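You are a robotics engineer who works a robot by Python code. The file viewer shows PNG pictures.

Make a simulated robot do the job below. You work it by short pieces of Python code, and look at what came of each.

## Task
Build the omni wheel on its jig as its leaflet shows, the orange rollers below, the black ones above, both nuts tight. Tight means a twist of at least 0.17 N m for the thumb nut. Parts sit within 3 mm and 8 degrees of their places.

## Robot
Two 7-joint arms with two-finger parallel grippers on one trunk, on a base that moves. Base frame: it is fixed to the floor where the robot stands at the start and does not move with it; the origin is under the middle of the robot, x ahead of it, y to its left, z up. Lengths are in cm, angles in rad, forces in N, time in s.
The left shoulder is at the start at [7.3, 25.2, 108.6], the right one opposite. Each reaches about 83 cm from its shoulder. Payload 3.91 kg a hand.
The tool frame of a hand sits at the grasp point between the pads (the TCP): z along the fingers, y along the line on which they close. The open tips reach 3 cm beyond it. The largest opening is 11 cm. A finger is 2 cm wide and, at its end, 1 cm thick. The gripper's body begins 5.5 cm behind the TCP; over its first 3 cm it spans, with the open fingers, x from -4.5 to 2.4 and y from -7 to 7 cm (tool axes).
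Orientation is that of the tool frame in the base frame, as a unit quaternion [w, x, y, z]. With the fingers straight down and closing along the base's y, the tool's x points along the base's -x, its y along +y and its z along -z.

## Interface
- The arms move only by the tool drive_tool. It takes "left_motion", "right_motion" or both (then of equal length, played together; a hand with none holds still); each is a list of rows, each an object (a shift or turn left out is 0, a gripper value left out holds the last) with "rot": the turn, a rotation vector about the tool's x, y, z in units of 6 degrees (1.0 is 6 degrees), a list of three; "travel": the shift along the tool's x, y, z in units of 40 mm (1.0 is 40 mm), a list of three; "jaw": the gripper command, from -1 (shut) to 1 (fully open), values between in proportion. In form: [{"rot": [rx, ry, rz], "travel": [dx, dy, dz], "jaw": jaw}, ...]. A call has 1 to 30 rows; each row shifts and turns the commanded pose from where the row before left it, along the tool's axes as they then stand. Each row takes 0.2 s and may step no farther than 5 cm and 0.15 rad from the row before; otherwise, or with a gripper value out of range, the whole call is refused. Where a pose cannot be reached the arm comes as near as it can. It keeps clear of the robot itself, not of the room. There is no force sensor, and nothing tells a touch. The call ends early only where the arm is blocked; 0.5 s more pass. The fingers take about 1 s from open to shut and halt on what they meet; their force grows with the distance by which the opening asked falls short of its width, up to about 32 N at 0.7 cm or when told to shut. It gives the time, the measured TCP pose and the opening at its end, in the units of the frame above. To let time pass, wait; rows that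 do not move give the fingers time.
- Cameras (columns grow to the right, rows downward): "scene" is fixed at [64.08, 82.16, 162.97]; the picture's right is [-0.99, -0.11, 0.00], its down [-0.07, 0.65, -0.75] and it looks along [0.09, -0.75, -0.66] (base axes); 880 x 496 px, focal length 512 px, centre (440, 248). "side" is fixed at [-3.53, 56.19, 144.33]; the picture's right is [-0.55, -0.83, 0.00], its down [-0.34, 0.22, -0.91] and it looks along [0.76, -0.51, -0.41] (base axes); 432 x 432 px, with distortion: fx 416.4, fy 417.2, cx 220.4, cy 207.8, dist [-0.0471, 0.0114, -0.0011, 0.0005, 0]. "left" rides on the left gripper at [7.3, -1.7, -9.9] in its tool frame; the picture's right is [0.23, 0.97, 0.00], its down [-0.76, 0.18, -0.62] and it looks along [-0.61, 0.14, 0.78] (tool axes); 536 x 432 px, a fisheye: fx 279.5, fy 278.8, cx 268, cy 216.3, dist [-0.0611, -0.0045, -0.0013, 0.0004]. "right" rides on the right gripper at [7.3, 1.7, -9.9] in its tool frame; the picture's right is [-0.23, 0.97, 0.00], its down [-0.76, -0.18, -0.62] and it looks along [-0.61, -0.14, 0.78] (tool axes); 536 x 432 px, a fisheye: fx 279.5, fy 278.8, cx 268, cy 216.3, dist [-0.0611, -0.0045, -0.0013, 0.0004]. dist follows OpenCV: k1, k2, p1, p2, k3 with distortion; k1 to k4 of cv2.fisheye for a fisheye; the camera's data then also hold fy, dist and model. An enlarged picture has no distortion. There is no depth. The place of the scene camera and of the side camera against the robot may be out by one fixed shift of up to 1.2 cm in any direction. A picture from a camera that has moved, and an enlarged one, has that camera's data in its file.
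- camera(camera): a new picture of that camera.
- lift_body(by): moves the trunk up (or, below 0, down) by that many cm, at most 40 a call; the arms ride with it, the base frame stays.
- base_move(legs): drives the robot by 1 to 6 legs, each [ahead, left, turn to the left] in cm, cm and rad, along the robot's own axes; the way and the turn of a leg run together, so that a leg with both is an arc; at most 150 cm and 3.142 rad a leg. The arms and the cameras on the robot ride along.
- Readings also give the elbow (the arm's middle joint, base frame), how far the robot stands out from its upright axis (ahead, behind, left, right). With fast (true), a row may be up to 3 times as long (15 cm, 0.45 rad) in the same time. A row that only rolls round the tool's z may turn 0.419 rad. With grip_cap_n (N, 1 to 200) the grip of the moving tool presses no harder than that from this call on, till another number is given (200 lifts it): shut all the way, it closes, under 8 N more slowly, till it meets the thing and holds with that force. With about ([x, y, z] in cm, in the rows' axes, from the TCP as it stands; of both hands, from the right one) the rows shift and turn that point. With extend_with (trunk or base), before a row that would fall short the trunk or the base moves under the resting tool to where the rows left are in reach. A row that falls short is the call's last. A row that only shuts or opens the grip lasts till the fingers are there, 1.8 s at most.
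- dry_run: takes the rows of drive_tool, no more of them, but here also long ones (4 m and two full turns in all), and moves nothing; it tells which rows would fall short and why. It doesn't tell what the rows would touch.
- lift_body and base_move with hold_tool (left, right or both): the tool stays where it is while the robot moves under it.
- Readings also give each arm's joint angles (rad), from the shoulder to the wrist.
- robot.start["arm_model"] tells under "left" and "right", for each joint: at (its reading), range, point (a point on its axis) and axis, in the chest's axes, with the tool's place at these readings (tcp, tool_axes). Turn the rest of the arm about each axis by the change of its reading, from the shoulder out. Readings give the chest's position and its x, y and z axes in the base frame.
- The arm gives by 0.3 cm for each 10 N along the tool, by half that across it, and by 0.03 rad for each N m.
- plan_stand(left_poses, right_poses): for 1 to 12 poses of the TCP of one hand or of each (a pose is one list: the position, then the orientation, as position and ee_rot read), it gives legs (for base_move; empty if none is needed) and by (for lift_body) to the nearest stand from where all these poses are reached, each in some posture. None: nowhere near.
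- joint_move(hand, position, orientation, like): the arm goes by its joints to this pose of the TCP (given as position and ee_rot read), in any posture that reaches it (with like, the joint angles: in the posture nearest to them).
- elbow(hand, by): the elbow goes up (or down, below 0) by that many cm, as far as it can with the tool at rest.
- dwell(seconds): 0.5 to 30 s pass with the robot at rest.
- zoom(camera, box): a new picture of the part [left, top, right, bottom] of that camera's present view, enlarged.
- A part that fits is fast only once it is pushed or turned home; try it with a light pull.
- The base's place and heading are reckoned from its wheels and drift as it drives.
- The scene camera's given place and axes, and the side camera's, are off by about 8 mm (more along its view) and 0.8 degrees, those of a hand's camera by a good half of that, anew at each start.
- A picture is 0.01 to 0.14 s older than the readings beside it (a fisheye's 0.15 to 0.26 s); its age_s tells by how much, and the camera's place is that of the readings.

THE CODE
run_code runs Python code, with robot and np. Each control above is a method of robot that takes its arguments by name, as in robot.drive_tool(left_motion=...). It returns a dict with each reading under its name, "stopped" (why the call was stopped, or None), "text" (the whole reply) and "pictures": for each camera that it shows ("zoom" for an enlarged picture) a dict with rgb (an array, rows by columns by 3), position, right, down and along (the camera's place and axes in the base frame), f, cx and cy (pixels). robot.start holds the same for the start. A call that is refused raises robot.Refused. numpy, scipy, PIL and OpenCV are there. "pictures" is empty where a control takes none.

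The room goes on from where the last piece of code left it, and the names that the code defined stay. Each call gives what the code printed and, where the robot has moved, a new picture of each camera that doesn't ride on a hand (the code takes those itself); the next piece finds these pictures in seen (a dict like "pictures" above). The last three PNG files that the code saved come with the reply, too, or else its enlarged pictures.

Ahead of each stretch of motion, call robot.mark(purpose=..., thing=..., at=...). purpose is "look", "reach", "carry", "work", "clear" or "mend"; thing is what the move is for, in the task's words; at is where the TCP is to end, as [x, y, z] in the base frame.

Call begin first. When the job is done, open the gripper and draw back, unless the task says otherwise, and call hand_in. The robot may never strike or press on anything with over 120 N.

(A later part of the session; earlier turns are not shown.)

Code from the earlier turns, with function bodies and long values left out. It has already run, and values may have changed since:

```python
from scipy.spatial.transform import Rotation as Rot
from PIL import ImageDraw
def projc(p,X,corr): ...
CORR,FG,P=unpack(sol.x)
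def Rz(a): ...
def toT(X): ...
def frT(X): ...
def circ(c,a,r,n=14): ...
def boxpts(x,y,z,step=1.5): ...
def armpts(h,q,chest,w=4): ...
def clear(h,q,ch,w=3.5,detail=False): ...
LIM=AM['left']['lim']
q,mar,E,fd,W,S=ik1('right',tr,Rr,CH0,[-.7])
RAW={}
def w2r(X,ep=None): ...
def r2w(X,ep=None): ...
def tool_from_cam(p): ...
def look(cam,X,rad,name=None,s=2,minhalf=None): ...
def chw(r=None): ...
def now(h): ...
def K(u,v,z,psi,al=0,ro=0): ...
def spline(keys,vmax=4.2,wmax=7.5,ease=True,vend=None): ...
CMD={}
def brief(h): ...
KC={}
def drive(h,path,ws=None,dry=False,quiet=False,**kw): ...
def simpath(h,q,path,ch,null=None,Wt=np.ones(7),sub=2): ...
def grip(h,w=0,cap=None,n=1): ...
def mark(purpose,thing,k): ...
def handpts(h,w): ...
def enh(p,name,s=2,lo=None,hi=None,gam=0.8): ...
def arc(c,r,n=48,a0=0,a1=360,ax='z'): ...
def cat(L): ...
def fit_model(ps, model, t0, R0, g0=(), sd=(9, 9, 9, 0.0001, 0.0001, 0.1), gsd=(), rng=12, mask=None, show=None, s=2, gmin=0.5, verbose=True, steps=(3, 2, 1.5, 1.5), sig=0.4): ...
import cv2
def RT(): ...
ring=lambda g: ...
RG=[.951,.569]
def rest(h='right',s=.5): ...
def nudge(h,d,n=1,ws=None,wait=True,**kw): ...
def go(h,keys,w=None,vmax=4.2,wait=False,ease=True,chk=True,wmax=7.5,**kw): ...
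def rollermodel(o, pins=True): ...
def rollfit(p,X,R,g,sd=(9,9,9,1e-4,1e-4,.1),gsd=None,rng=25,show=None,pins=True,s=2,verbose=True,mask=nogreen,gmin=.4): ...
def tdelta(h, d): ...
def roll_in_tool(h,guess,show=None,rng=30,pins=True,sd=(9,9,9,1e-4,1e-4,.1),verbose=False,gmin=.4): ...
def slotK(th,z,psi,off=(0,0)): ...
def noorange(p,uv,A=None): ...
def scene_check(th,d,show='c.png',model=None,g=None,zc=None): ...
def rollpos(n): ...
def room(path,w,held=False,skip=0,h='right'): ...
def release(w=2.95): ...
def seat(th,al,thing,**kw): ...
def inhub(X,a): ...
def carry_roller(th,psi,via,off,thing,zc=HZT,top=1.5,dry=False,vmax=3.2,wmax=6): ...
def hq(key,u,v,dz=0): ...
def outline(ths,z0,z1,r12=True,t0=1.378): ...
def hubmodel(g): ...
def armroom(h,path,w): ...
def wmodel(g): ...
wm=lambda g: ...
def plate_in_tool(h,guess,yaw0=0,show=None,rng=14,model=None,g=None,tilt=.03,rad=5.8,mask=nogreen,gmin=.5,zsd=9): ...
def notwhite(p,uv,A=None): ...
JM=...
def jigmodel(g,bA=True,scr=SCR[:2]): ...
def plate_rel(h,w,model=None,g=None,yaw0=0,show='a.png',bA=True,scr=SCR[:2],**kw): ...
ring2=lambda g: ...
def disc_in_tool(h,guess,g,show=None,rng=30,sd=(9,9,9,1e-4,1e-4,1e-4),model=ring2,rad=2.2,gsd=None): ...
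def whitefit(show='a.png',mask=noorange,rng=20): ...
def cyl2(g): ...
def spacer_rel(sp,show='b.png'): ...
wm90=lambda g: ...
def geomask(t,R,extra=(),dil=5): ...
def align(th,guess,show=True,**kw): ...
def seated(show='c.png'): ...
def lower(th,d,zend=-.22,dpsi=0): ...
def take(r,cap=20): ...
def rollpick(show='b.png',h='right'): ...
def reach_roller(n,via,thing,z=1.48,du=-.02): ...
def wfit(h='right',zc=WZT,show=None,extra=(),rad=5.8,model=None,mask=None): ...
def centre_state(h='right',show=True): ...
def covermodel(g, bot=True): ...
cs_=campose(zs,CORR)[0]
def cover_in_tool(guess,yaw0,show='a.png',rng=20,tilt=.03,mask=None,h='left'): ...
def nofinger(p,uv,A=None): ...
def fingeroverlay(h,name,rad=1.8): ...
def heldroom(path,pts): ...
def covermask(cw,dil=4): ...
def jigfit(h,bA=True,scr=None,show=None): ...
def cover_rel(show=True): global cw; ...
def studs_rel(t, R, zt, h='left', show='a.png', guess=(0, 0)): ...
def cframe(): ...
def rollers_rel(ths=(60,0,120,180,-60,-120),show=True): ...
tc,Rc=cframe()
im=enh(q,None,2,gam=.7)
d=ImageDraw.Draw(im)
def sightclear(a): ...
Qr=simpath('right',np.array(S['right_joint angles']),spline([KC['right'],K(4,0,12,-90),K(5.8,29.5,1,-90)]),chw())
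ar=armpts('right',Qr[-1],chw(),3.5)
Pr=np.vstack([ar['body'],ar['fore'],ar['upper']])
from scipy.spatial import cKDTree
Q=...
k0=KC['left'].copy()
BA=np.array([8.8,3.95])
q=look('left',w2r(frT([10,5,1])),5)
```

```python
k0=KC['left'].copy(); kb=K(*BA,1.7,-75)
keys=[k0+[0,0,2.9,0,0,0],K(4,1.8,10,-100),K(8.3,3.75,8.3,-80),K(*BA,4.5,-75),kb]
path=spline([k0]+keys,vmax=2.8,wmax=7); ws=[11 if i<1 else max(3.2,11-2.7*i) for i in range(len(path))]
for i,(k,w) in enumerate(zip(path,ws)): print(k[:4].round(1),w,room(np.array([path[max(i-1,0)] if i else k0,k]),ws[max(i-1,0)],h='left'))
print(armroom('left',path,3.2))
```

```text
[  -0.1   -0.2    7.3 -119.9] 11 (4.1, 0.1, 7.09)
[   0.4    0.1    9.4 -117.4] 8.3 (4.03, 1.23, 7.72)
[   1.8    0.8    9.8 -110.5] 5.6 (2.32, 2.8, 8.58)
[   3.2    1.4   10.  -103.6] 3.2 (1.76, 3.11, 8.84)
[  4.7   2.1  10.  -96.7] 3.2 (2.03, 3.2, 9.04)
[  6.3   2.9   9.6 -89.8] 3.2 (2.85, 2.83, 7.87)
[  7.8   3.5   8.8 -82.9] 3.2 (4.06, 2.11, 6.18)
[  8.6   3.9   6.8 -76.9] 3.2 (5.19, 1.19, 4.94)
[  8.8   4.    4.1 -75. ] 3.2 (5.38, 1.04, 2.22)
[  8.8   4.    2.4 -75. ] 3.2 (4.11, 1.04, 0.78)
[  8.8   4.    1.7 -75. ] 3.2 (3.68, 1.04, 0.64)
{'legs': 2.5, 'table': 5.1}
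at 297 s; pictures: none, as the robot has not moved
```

```python
mark('clear','cover',path[1]); grip('left',11)
mark('reach','bearing',K(*BA,.28,-75)); drive('left',path,ws=ws,quiet=True); rest('left'); brief('left')
def ring_in_tool(guess,show='a.png',rng=25,sd=(9,9,9,1e-4,1e-4,1e-4),h='left'):
    now(h); tt,RR=tool_from_cam(RAW[h][1]); X=tt+RR@np.array(guess,float); p=look(h,X,2.2); R0=RR@np.diag([1.,-1,-1])
    t,R,g2=fit_model(p,ring,X,R0,RG,sd=sd,gsd=[1e-4]*2,rng=rng,mask=nofinger,show=show,steps=(6,4,3,2,1.5))
    print('bearing in tool',((t-tt)@RR).round(3),np.degrees(Rot.from_matrix(R0.T@R).as_rotvec()).round(1),'table',toT(r2w(t)).round(2))
    return (t-tt)@RR,np.degrees(Rot.from_matrix(R0.T@R).as_rotvec()),t,R,p
b=ring_in_tool([0,0,4.1])
```

```text
t=297.5 stopped=None k=[   0.     -0.41    5.88 -119.75   -0.07    0.08] w=10.99 sw=104 q=[ 1.57 -0.02 -1.51  1.56  1.28 -1.63 -0.18] chest=[ 34.3   0.7 122.3] err=[ 0.12 -0.21 -0.13] [-0.02  0.11  0.2 ]
t=300.8 stopped=None k=[  8.93   3.66   1.64 -75.08   0.11  -0.22] w=3.19 sw=105 q=[ 1.5   0.13 -1.48  1.46  1.2  -1.57  0.35] chest=[ 34.3   0.7 122.3] err=[ 0.12 -0.3  -0.06] [ 0.16 -0.18 -0.08]
  fit n 84 med px 0.47 sd [0.003 0.005 0.011] [0.01 0.01 0.01] g [0.951 0.569]
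bearing in tool [-0.17  -0.054  4.204] [-0.  0. -0.] table [8.94 3.51 0.38]
at 301 s; pictures: scene, side, a.png
```

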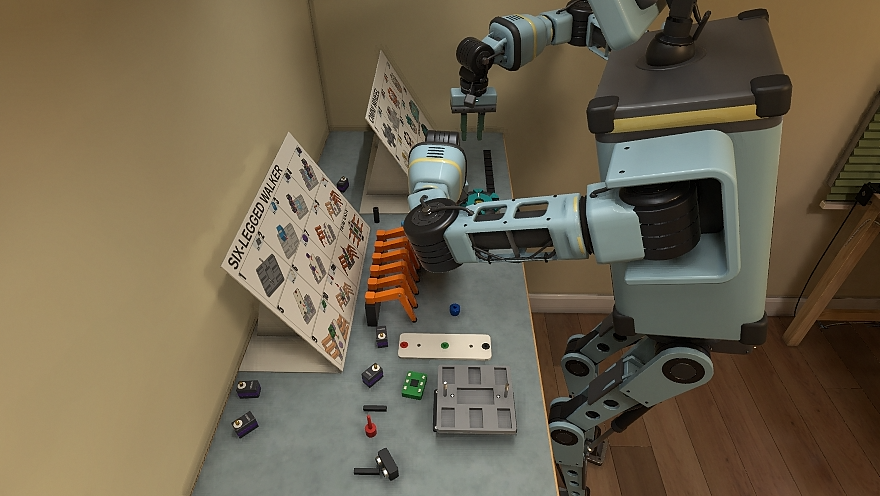

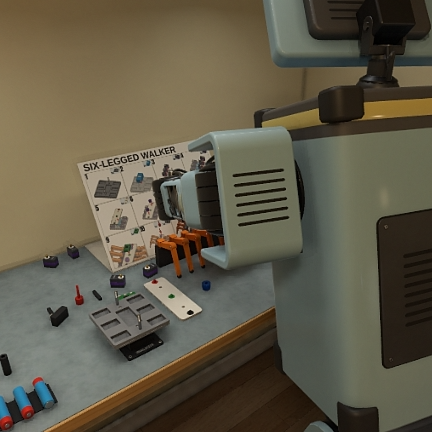

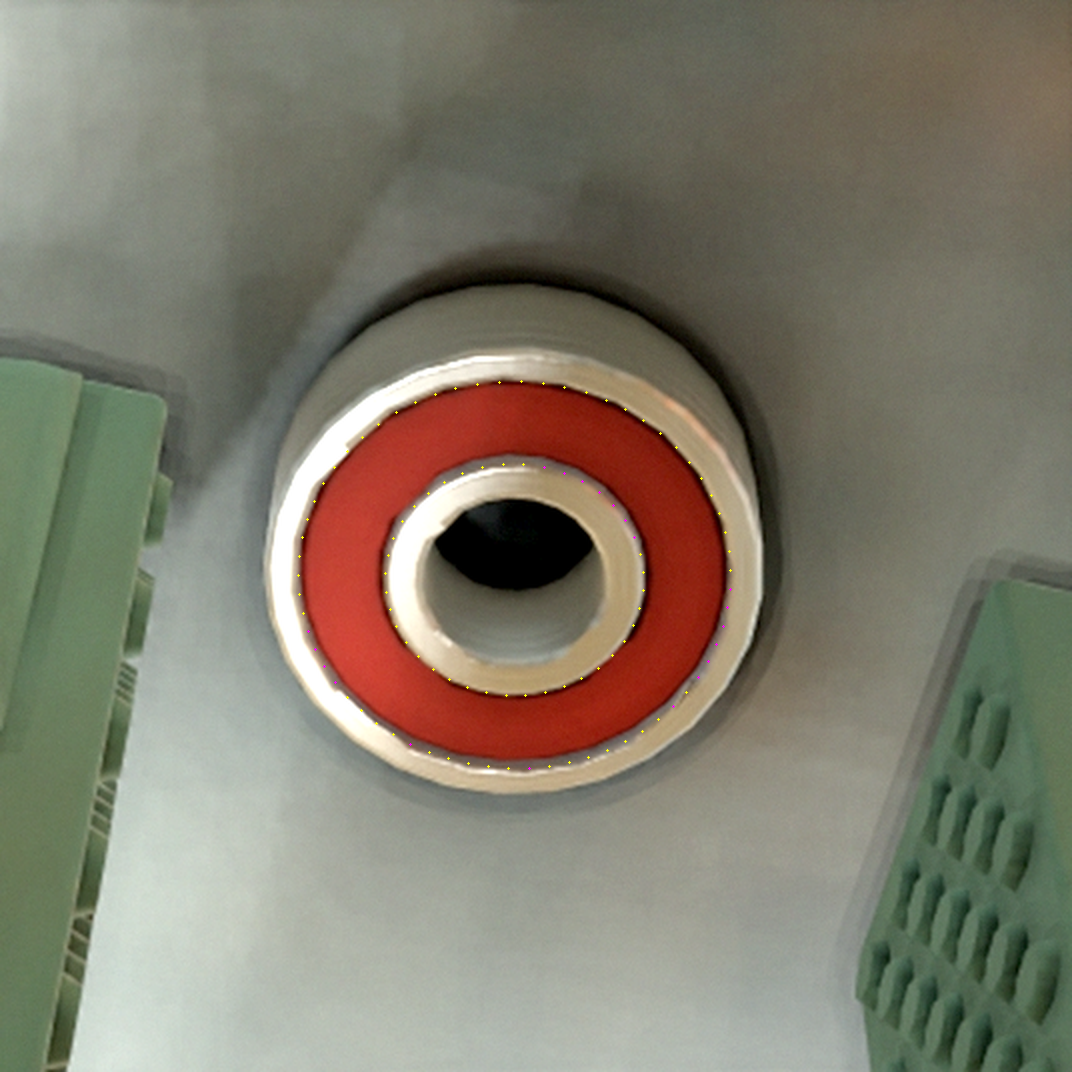

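```python
tj,Rj=jigfit('left'); tt,RR=tool_from_cam(RAW['left'][1]); Xb=tj+Rj@JM['bA']; print('by jig',((Xb-tt)@RR).round(3),toT(r2w(Xb)).round(2))
brg=lambda g: cat([arc([0,0,0],g[0],64),arc([0,0,0],g[1],32)])
p=look('left',Xb,2.2)
t,R,g_=fit_model(p,brg,Xb,RT(),[1.09,.41],sd=(9,9,1e-4,1e-4,1e-4,1e-4),gsd=[.03,.03],rng=5,mask=nofinger,show='b.png',steps=(4,3,2,1.5)); print(((t-tt)@RR).round(3))
Xc=tj+Rj@[-.054,-.088,3.18]; p=look('left',Xc,6)
tc,Rc,_=fit_model(p,covermodel,Xc,Rj@Rz(np.pi/2),[.359,1.149],sd=(9,9,9,.03,.03,.1),gsd=[1e-4]*2,rng=6,mask=nofinger,show='a.png',steps=(4,3,2,1.5),gmin=.3)
print('cover rel jig',((tc-tj)@Rj).round(3),np.degrees(Rot.from_matrix(Rj.T@Rc@Rz(-np.pi/2)).as_rotvec()).round(2))
```

```text
fit n 76 med px 0.31 sd [0.002 0.004 0.005] [0.01 0.01 0.02] g [0.256 0.96  0.55 ]
by jig [-0.143 -0.072  4.129] [8.92 3.53 0.45]
  fit n 71 med px 0.25 sd [0.001 0.001 0.   ] [0.01 0.01 0.01] g [1.087 0.395]
[-0.121 -0.069  4.129]
  fit n 263 med px 0.24 sd [0.009 0.013 0.011] [0.07 0.09 0.07] g [0.359 1.149]
cover rel jig [ 0.031 -0.014  3.258] [ 0.13 -0.08  0.6 ]
at 301 s; pictures: b.png, a.png
```

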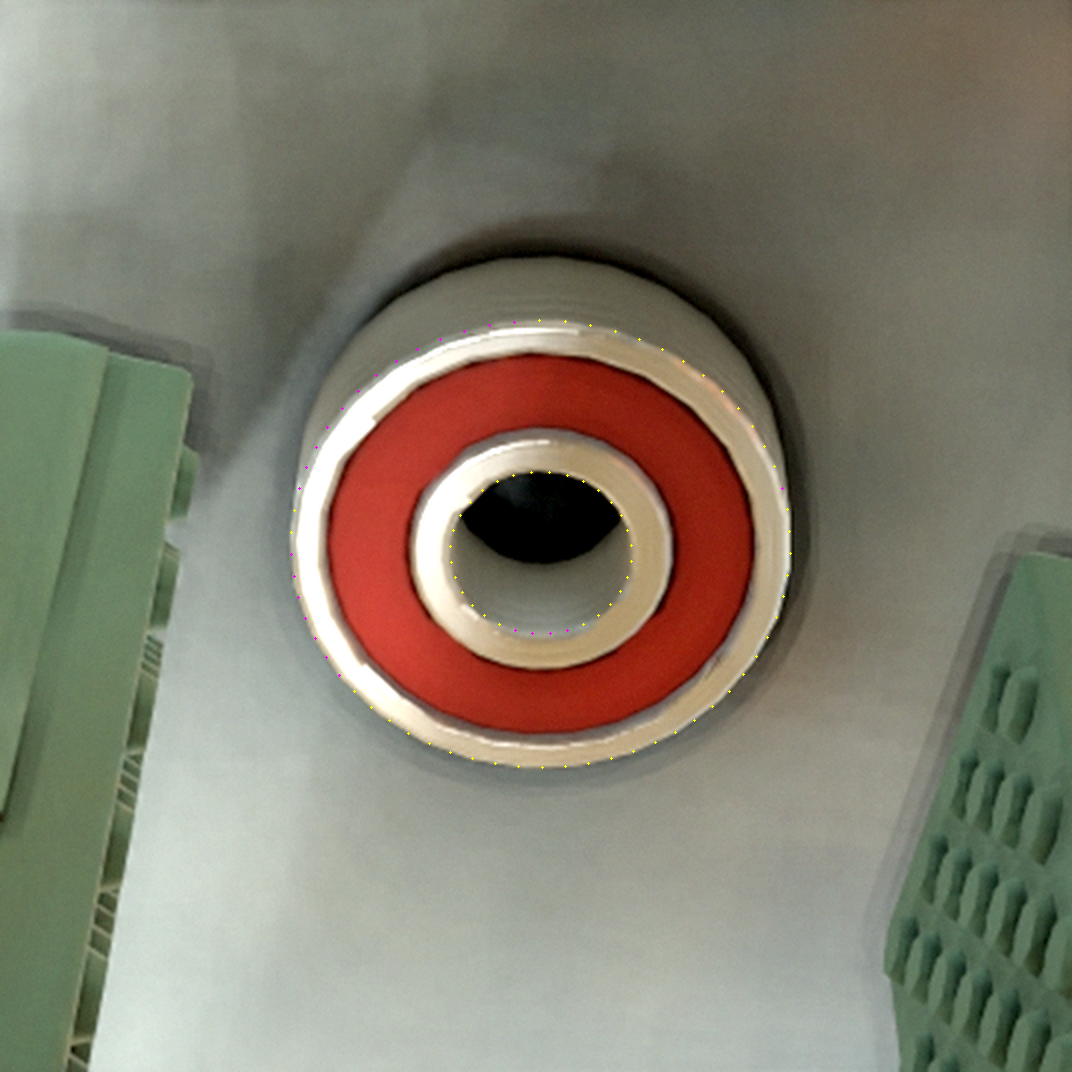

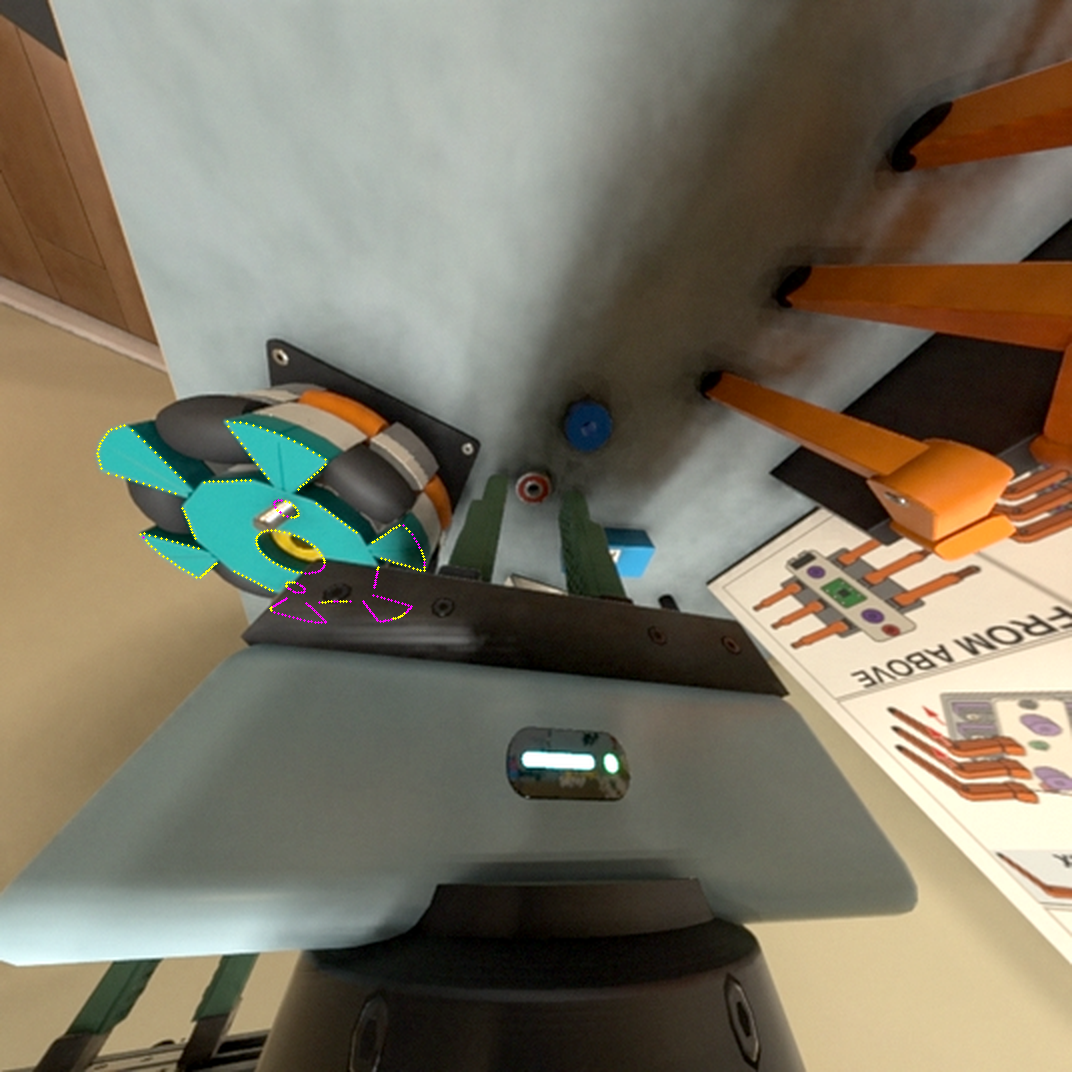

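```python
z1=look('left',tj+Rj@[2.3,4.4,2.3],2.9); enh(z1,'c.png',2)
k0=KC['left'].copy(); d=tdelta('left',[-.1,-.06,1.47])
drive('left',np.array([k0+np.r_[d*f,0,0,0] for f in(.5,.85,1)]),quiet=True); rest('left'); brief('left')
def brg_in_tool(guess,zsd=9,tilt=1e-4,show='b.png',rng=12,h='left'):
    now(h); tt,RR=tool_from_cam(RAW[h][1]); X=tt+RR@np.array(guess,float); p=look(h,X,2.2); R0=RR@np.diag([1.,-1,-1])
    t,R,g2=fit_model(p,brg,X,R0,[1.087,.395],sd=(9,9,zsd,tilt,tilt,1e-4),gsd=[1e-4]*2,rng=rng,mask=nofinger,show=show,steps=(4,3,2,1.5))
    print('bearing in tool',((t-tt)@RR).round(3),np.degrees(Rot.from_matrix(R0.T@R).as_rotvec()).round(1))
    return (t-tt)@RR,np.degrees(Rot.from_matrix(R0.T@R).as_rotvec()),t,R,p
tj,Rj=jigfit('left'); tt,RR=tool_from_cam(RAW['left'][1]); Xb=(tj+Rj@JM['bA']-tt)@RR; print('by jig',Xb.round(3))
b=brg_in_tool(Xb)
```

```text
t=302.3 stopped=None k=[  8.85   3.65   0.27 -75.08   0.11  -0.17] w=3.19 sw=106 q=[ 1.48  0.12 -1.49  1.44  1.18 -1.55  0.34] chest=[ 34.3   0.7 122.3] err=[ 0.08 -0.19  0.04] [ 0.15 -0.13 -0.08]
  fit n 69 med px 0.47 sd [0.003 0.004 0.006] [0.01 0.01 0.02] g [0.256 0.96  0.55 ]
by jig [-0.071 -0.024  2.671]
  fit n 88 med px 0.2 sd [0.002 0.003 0.007] [0.01 0.01 0.01] g [1.087 0.395]
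bearing in tool [-0.046 -0.023  2.667] [ 0.  0. -0.]
at 302 s; pictures: scene, side, c.png, b.png
```

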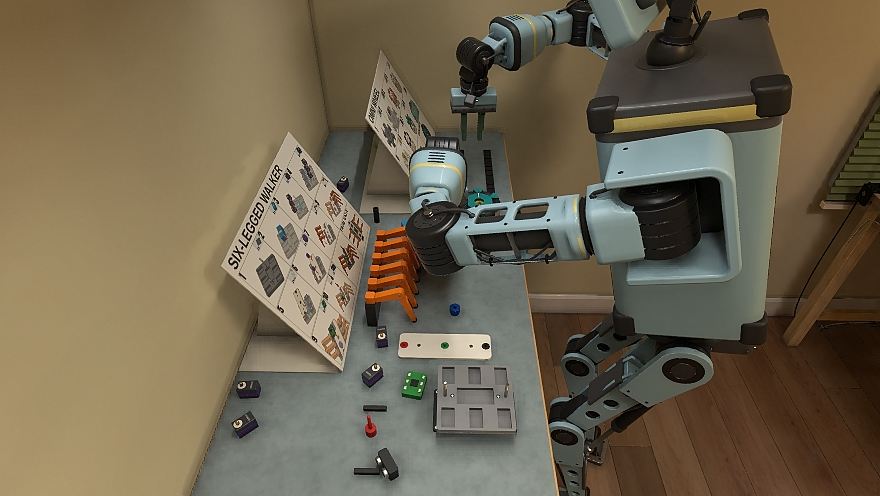

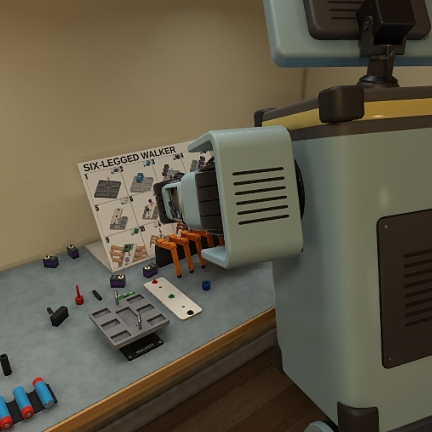

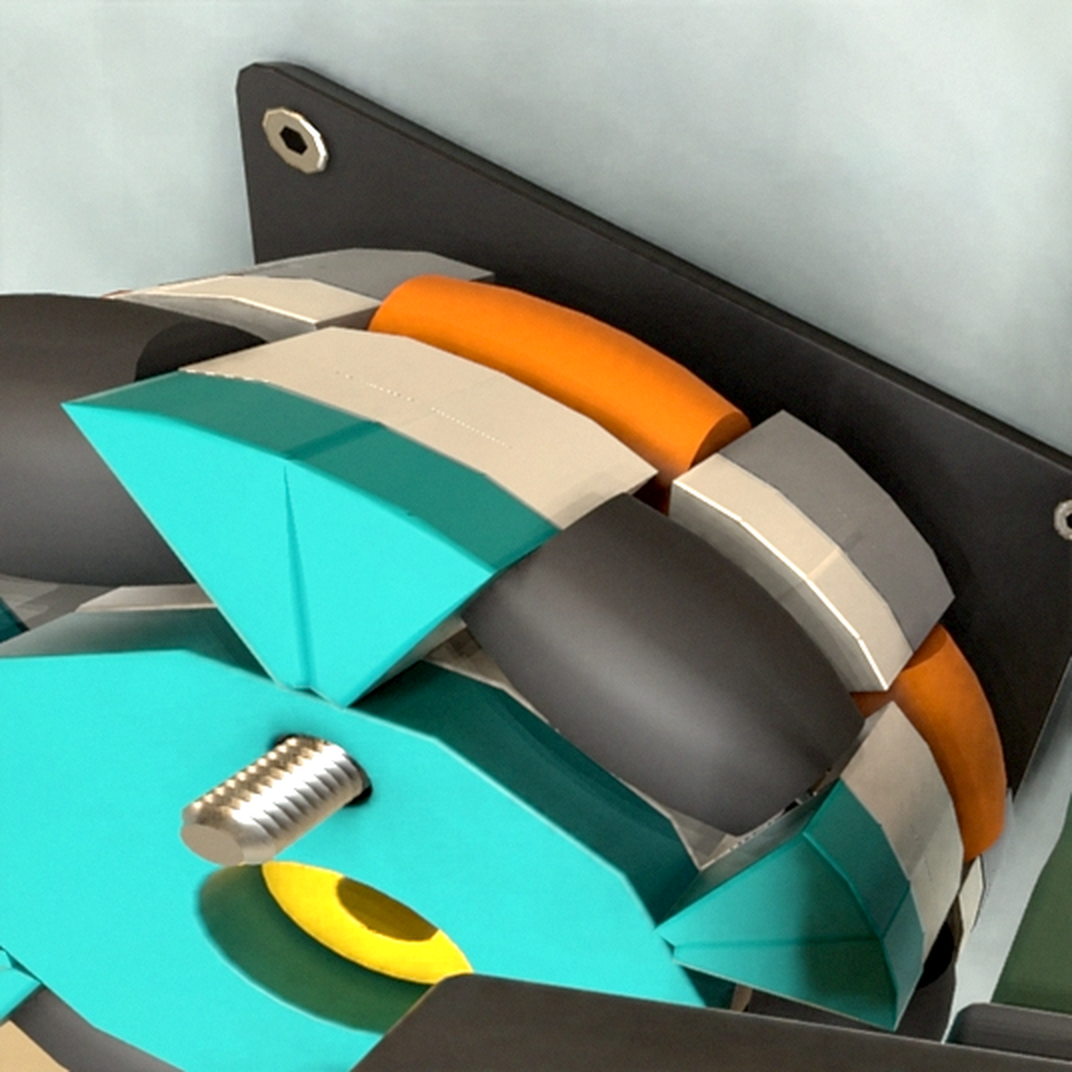

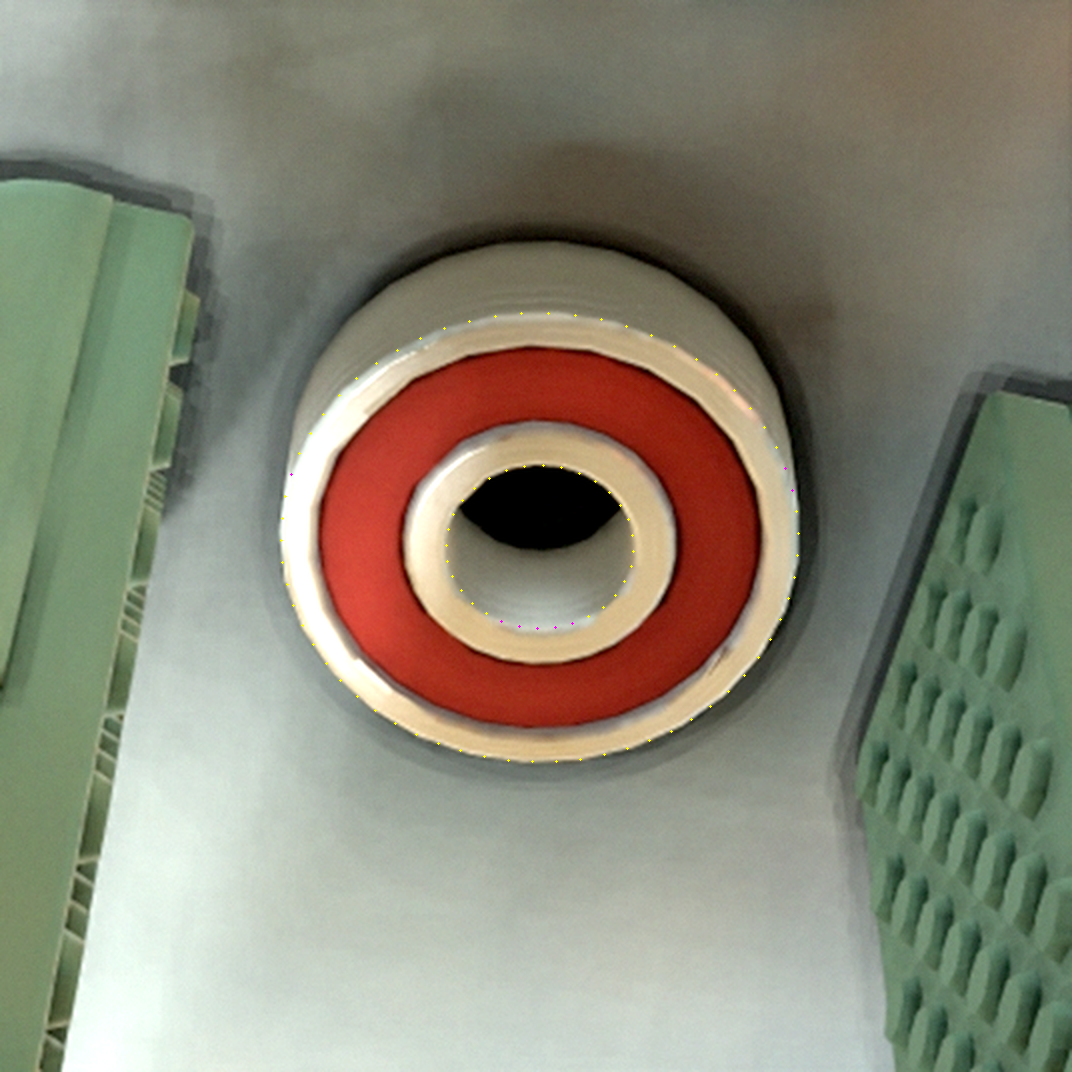

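```python
grip('left',0,cap=15); rest('left'); b=brg_in_tool(b[0]*[1,0,1],tilt=.05,rng=5)
k0=KC['left'].copy(); kh=K(-.12,-.03,7.65,-75)
keys=[k0+[0,0,4.5,0,0,0],K(8.1,3.6,8.3,-75),K(4,1.7,9.7,-75),K(.25,.12,9.0,-75),kh]
path=spline([k0]+keys,vmax=2.6); print(path[:,:3].round(1)); print(room(np.vstack([k0,path]),2.2,h='left'))
```

```text
t=303.5 stopped=None k=[  8.86   3.65   0.27 -75.08   0.11  -0.17] w=2.14 sw=106 q=[ 1.48  0.12 -1.49  1.44  1.18 -1.55  0.34] chest=[ 34.3   0.7 122.3] err=[ 0.09 -0.19  0.04] [ 0.15 -0.14 -0.08]
  fit n 63 med px 0.21 sd [0.009 0.013 0.027] [0.26 0.19 0.01] g [1.087 0.395]
bearing in tool [-0.065 -0.019  2.693] [0.1 0.2 0. ]
[[ 8.8  3.8  1.4]
 [ 8.8  3.8  3.9]
 [ 8.6  3.8  6.5]
 [ 7.7  3.4  8.7]
 [ 5.5  2.4  9.5]
 [ 3.2  1.4  9.7]
 [ 0.9  0.4  9.3]
 [-0.   0.   8.3]
 [-0.1 -0.   7.7]]
(1.07, 0.9, 1.16)
at 304 s; pictures: scene, side, b.png
```

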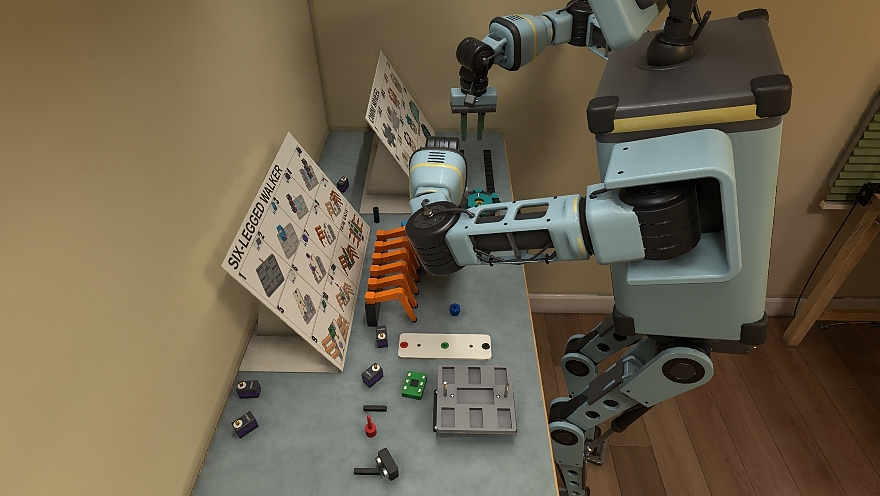

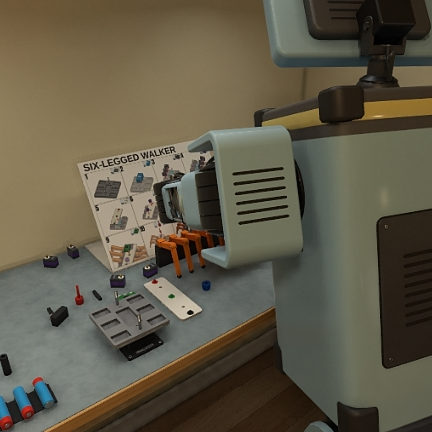

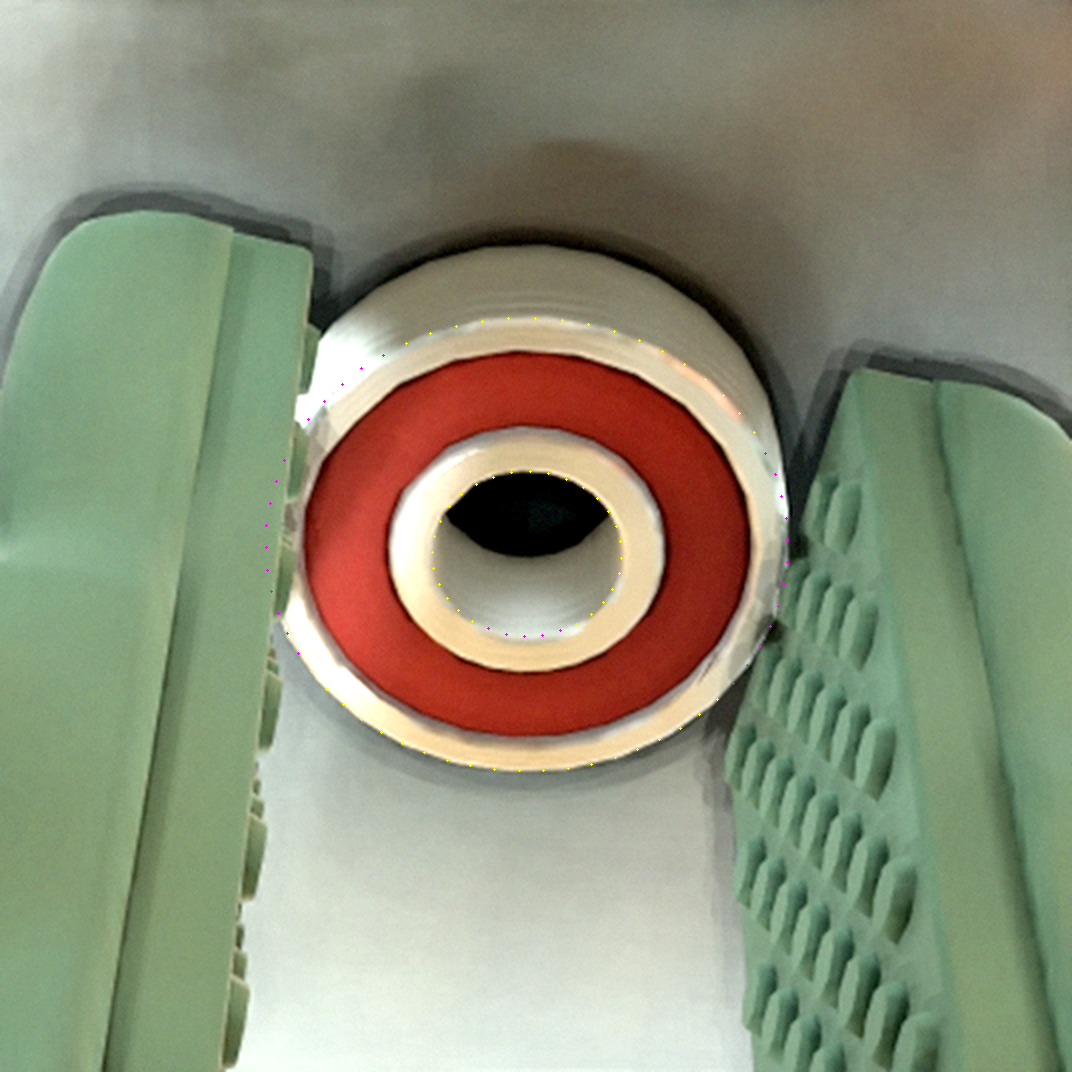

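```python
mark('carry','bearing',kh-[0,0,.65,0,0,0]); go('left',keys,wait=True,vmax=2.6)
CZT=6.88
def hullmask(L,dil=4):
    def m(p,uv,A=None):
        H,W=p['rgb'].shape[:2]; a=np.zeros((H,W),np.uint8)
        for X in L: cv2.fillConvexPoly(a,cv2.convexHull(projc(p,X,CORR).astype(np.int32)),1)
        a=cv2.dilate(a,np.ones((2*dil+1,2*dil+1),np.uint8))>0
        return ~a[np.clip(uv[:,1].astype(int),0,H-1),np.clip(uv[:,0].astype(int),0,W-1)]&nofinger(p,uv)
    return m
def cylpts(t,R,r_,z0,z1): return np.vstack([circ(np.array([0,0,z]),np.array([0,0,1.]),r_,24) for z in(z0,z1)])@R.T+t
def coverfit(extra=(),show=None,h='left',tilt=1e-4,nuts=()):
    X=w2r(frT([-.03,-.08,CZT]))+(now(h)[0]-CMD[h][0])*np.array([.9,.9,0]); p=look(h,X,6); R=RT()@Rz(np.pi/2); t=X
    tt,RR=p['tool'][h]; body=boxpts((-2.4,2.4),(-5.6,5.6),(-10.6,-5.5),3)@RR.T+tt
    for rng,steps,dil in((20,(5,4,3),8),(0,(3,2,1.5,1.5),3)):
        L=list(extra)+[cylpts(t+RT()@[0,s_*2.35,0],RT(),1.15 if s_ in nuts else .33,0,1.7 if s_ in nuts else 1.15) for s_ in(1,-1)]
        t,R,_=fit_model(p,covermodel,t,R,[.359,1.149],sd=(9,9,9,tilt,tilt,.1),gsd=[1e-4]*2,rng=rng,mask=hullmask(L,dil),show=show if rng==0 else None,steps=steps,gmin=.3,verbose=rng==0)
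    return t,R@Rz(-np.pi/2),p
def brg_rel(show=True):
    global b
    b=brg_in_tool(b[0],zsd=.015,tilt=.03,rng=5,show='b.png' if show else None); t,R,p=coverfit([cylpts(b[2],b[3],1.12,0,-.7)],'a.png' if show else None)
    X=(b[2]-t)@R; Rr=R.T@b[3]; tt,RR=p['tool']['left']
    print('bearing top rel cover',X.round(3),'bottom',(X-.7*Rr[:,2]).round(3),'tips above cover',((tt+RR@[0,0,2.97]-t)@R)[2].round(2),'cover',toT(r2w(t)).round(2)); return X-.7*Rr[:,2]
xb=brg_rel()
```

```text
t=306.7 stopped=None k=[ -0.17  -0.36   7.65 -75.06   0.06  -0.27] w=2.11 sw=108 q=[ 1.56 -0.03 -1.45  1.58  1.25 -1.7   0.61] chest=[ 34.3   0.7 122.2] err=[-0.07 -0.33 -0.  ] [ 0.13 -0.25 -0.06]
  fit n 55 med px 0.21 sd [0.005 0.006 0.013] [0.18 0.17 0.01] g [1.087 0.395]
bearing in tool [-0.069 -0.017  2.696] [0.3 0.2 0. ]
  fit n 207 med px 0.21 sd [0.001 0.002 0.004] [0.01 0.01 0.02] g [0.359 1.149]
bearing top rel cover [-0.22  -0.05   0.951] bottom [-0.22  -0.052  0.251] tips above cover 0.68 cover [-0.01 -0.36  6.96]
at 307 s; pictures: scene, side, b.png, a.png
```

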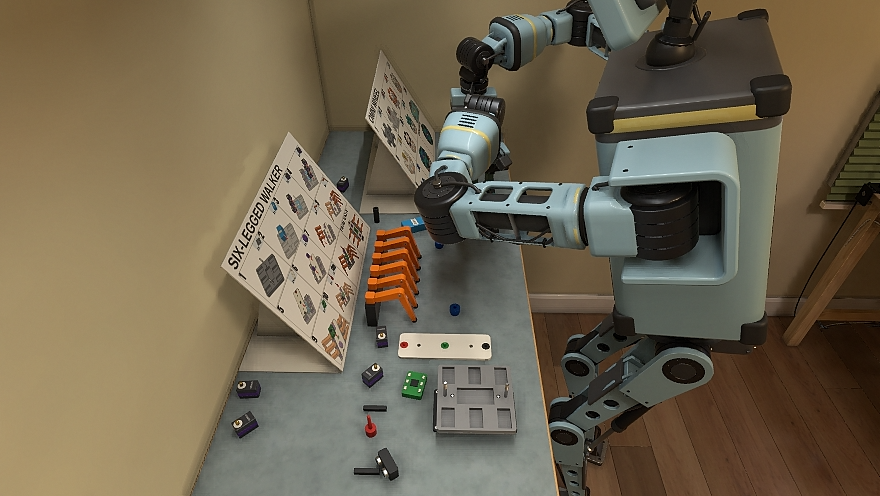

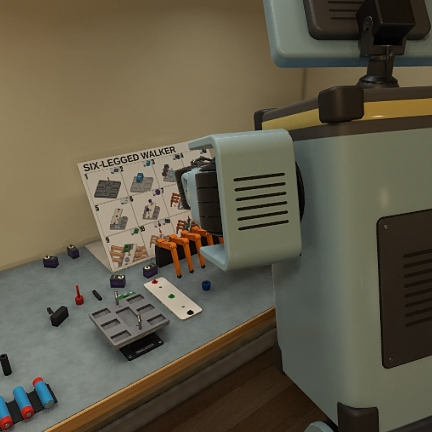

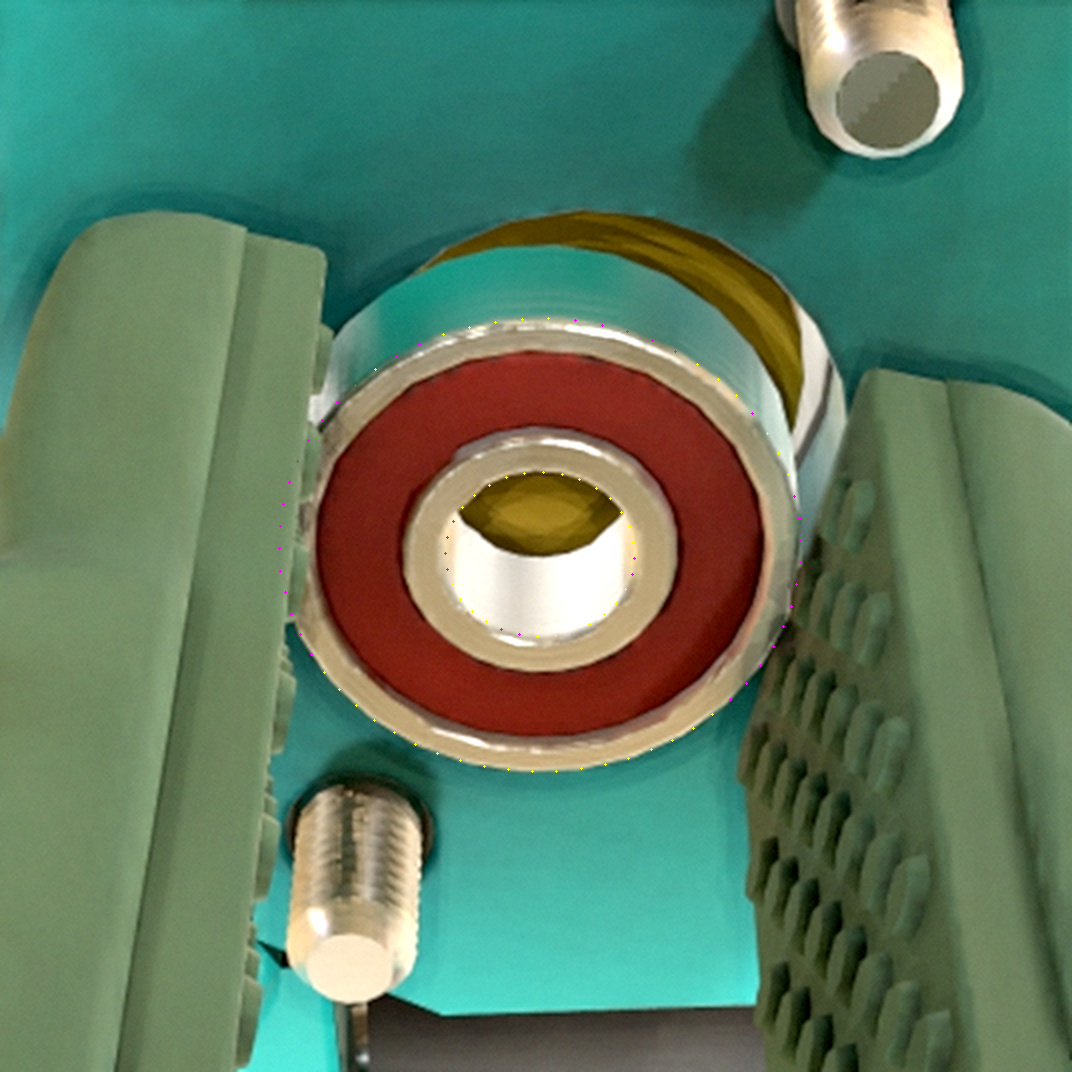

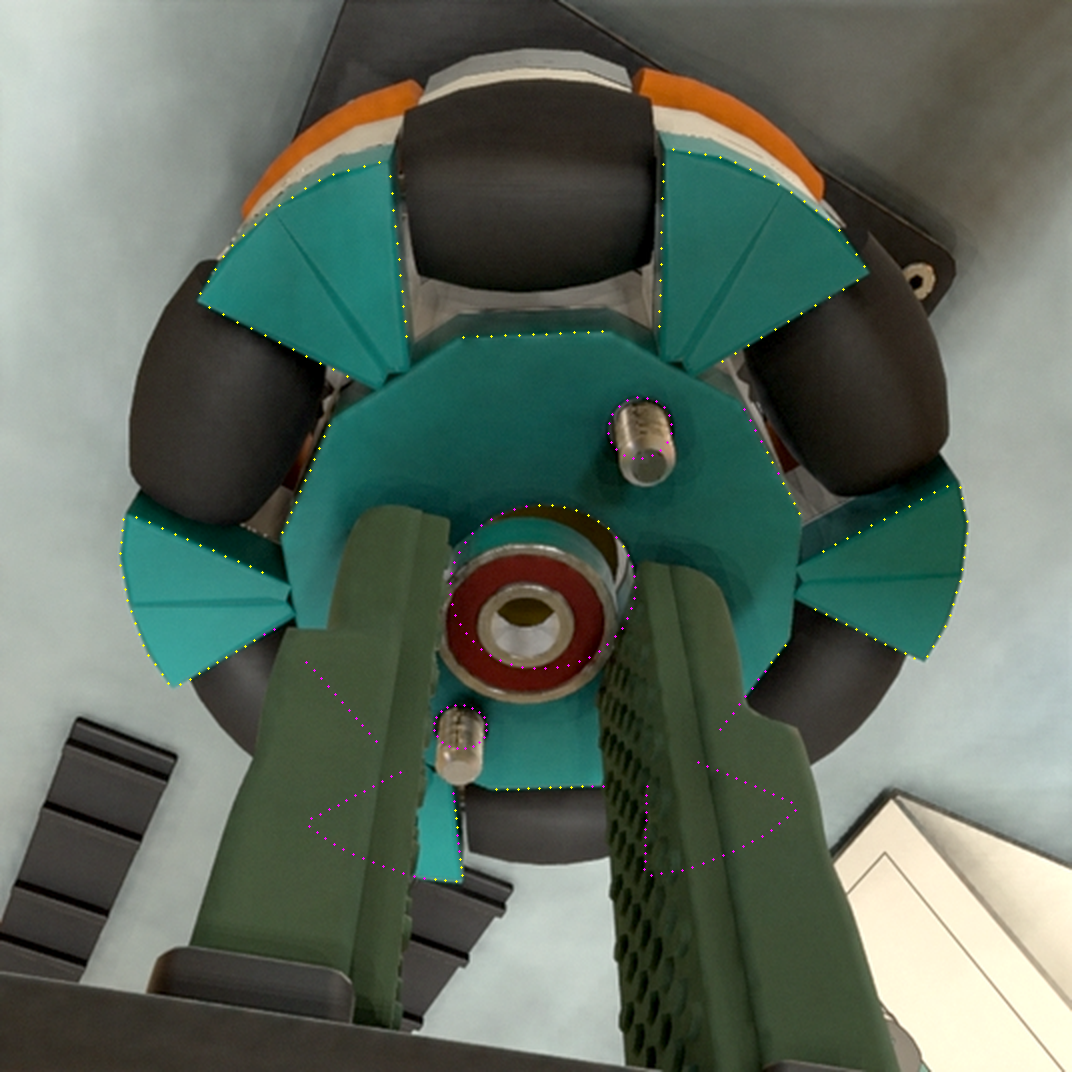

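```python
mark('work','bearing',KC['left']+[.2,.04,-.6,0,0,0]); nudge('left',[.17,.03,-.1]); xb=brg_rel()
```

```text
t=307.9 stopped=None k=[  0.2   -0.21   7.61 -75.07   0.06  -0.31] w=2.11 sw=108 q=[ 1.56 -0.03 -1.44  1.58  1.25 -1.7   0.6 ] chest=[ 34.3   0.7 122.2] err=[ 0.13 -0.22  0.06] [ 0.14 -0.28 -0.07]
  fit n 59 med px 0.25 sd [0.005 0.006 0.013] [0.18 0.17 0.01] g [1.087 0.395]
bearing in tool [-0.069 -0.016  2.697] [0.3 0.3 0. ]
  fit n 199 med px 0.19 sd [0.001 0.002 0.004] [0.01 0.01 0.02] g [0.359 1.149]
bearing top rel cover [0.067 0.062 0.899] bottom [0.067 0.059 0.199] tips above cover 0.63 cover [ 0.1  -0.33  6.97]
at 308 s; pictures: scene, side, b.png, a.png
```

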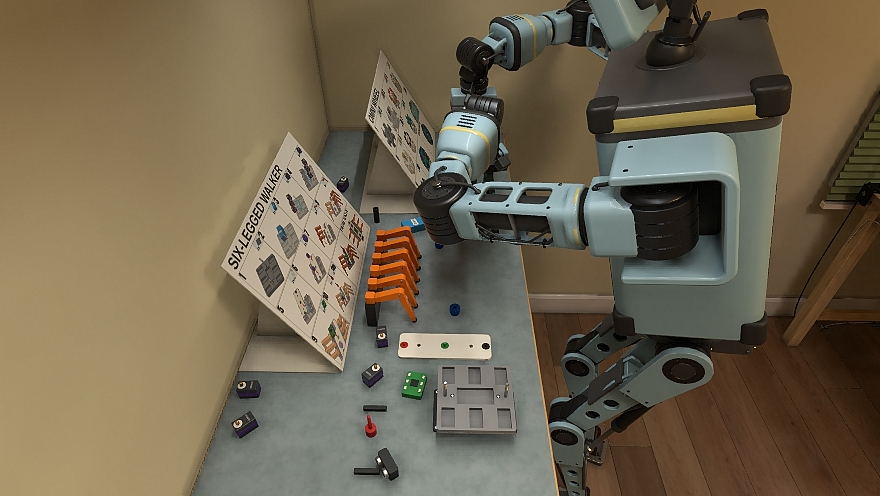

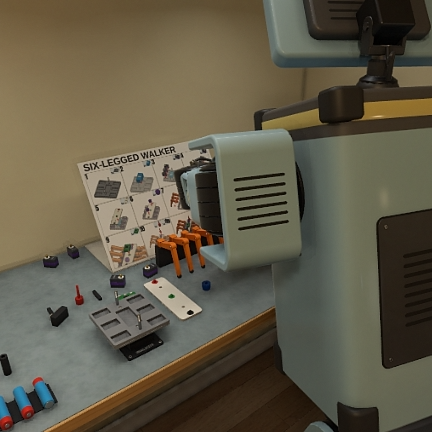

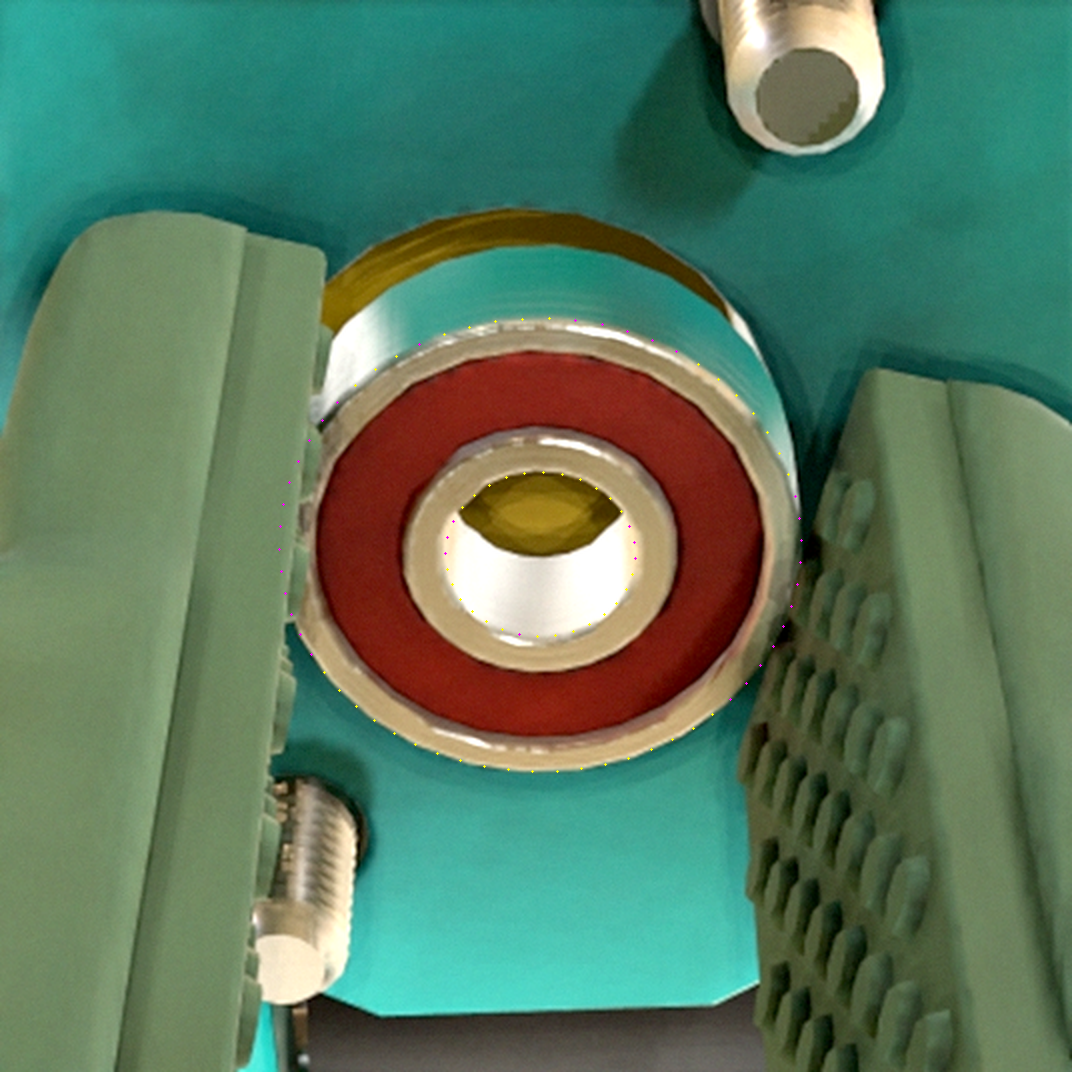

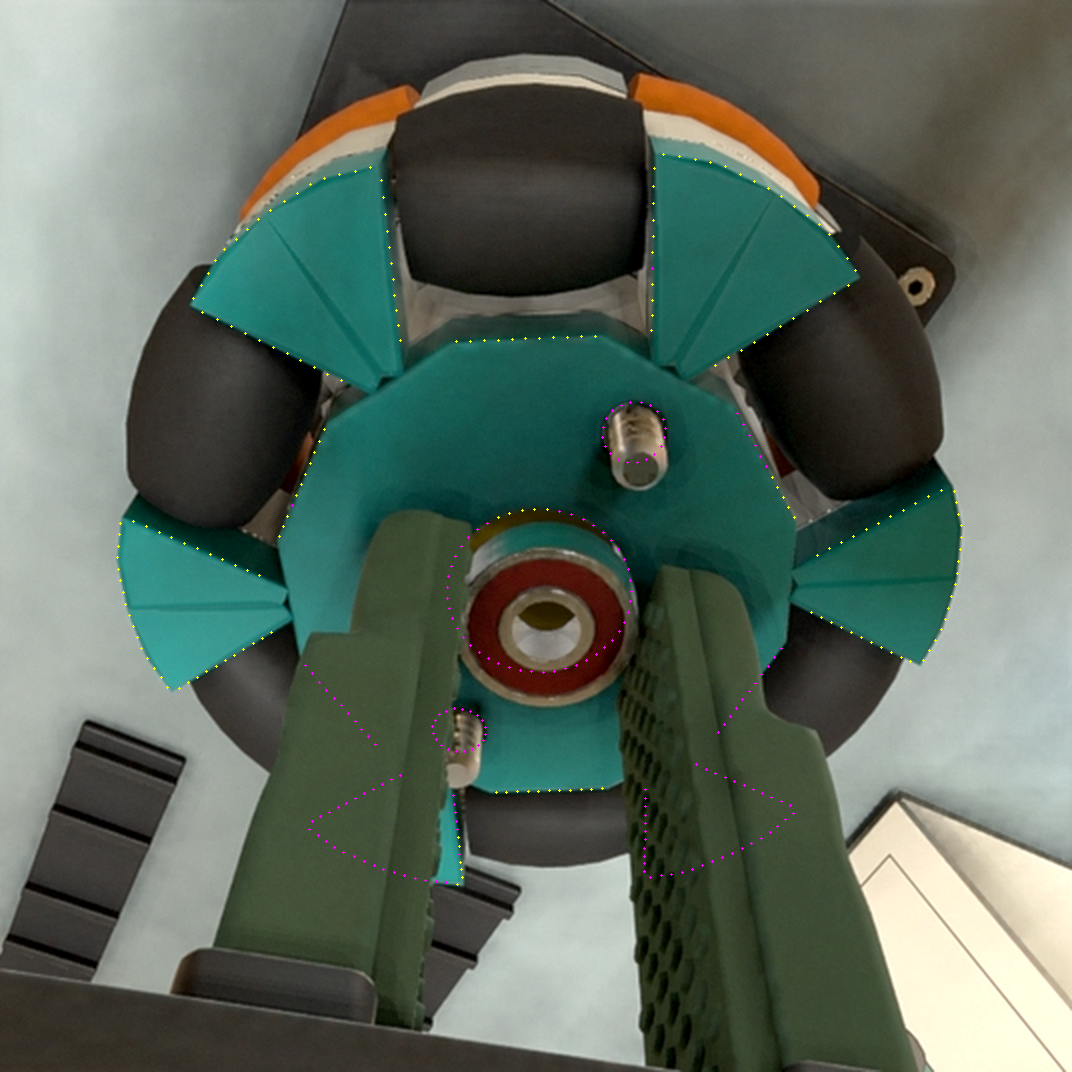

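```python
nudge('left',[-.04,-.035,-.14]); xb=brg_rel()
```

```text
t=308.7 stopped=None k=[  0.02  -0.33   7.47 -75.05   0.1   -0.09] w=2.11 sw=108 q=[ 1.55 -0.03 -1.45  1.58  1.25 -1.7   0.6 ] chest=[ 34.3   0.7 122.2] err=[ 0.01 -0.3   0.06] [ 0.12 -0.06 -0.05]
  fit n 58 med px 0.28 sd [0.005 0.006 0.013] [0.18 0.17 0.01] g [1.087 0.395]
bearing in tool [-0.069 -0.015  2.696] [0.4 0.2 0. ]
  fit n 194 med px 0.16 sd [0.001 0.002 0.004] [0.01 0.01 0.02] g [0.359 1.149]
bearing top rel cover [-0.031  0.063  0.798] bottom [-0.033  0.06   0.098] tips above cover 0.52 cover [ 0.03 -0.54  6.95]
at 309 s; pictures: scene, side, b.png, a.png
```

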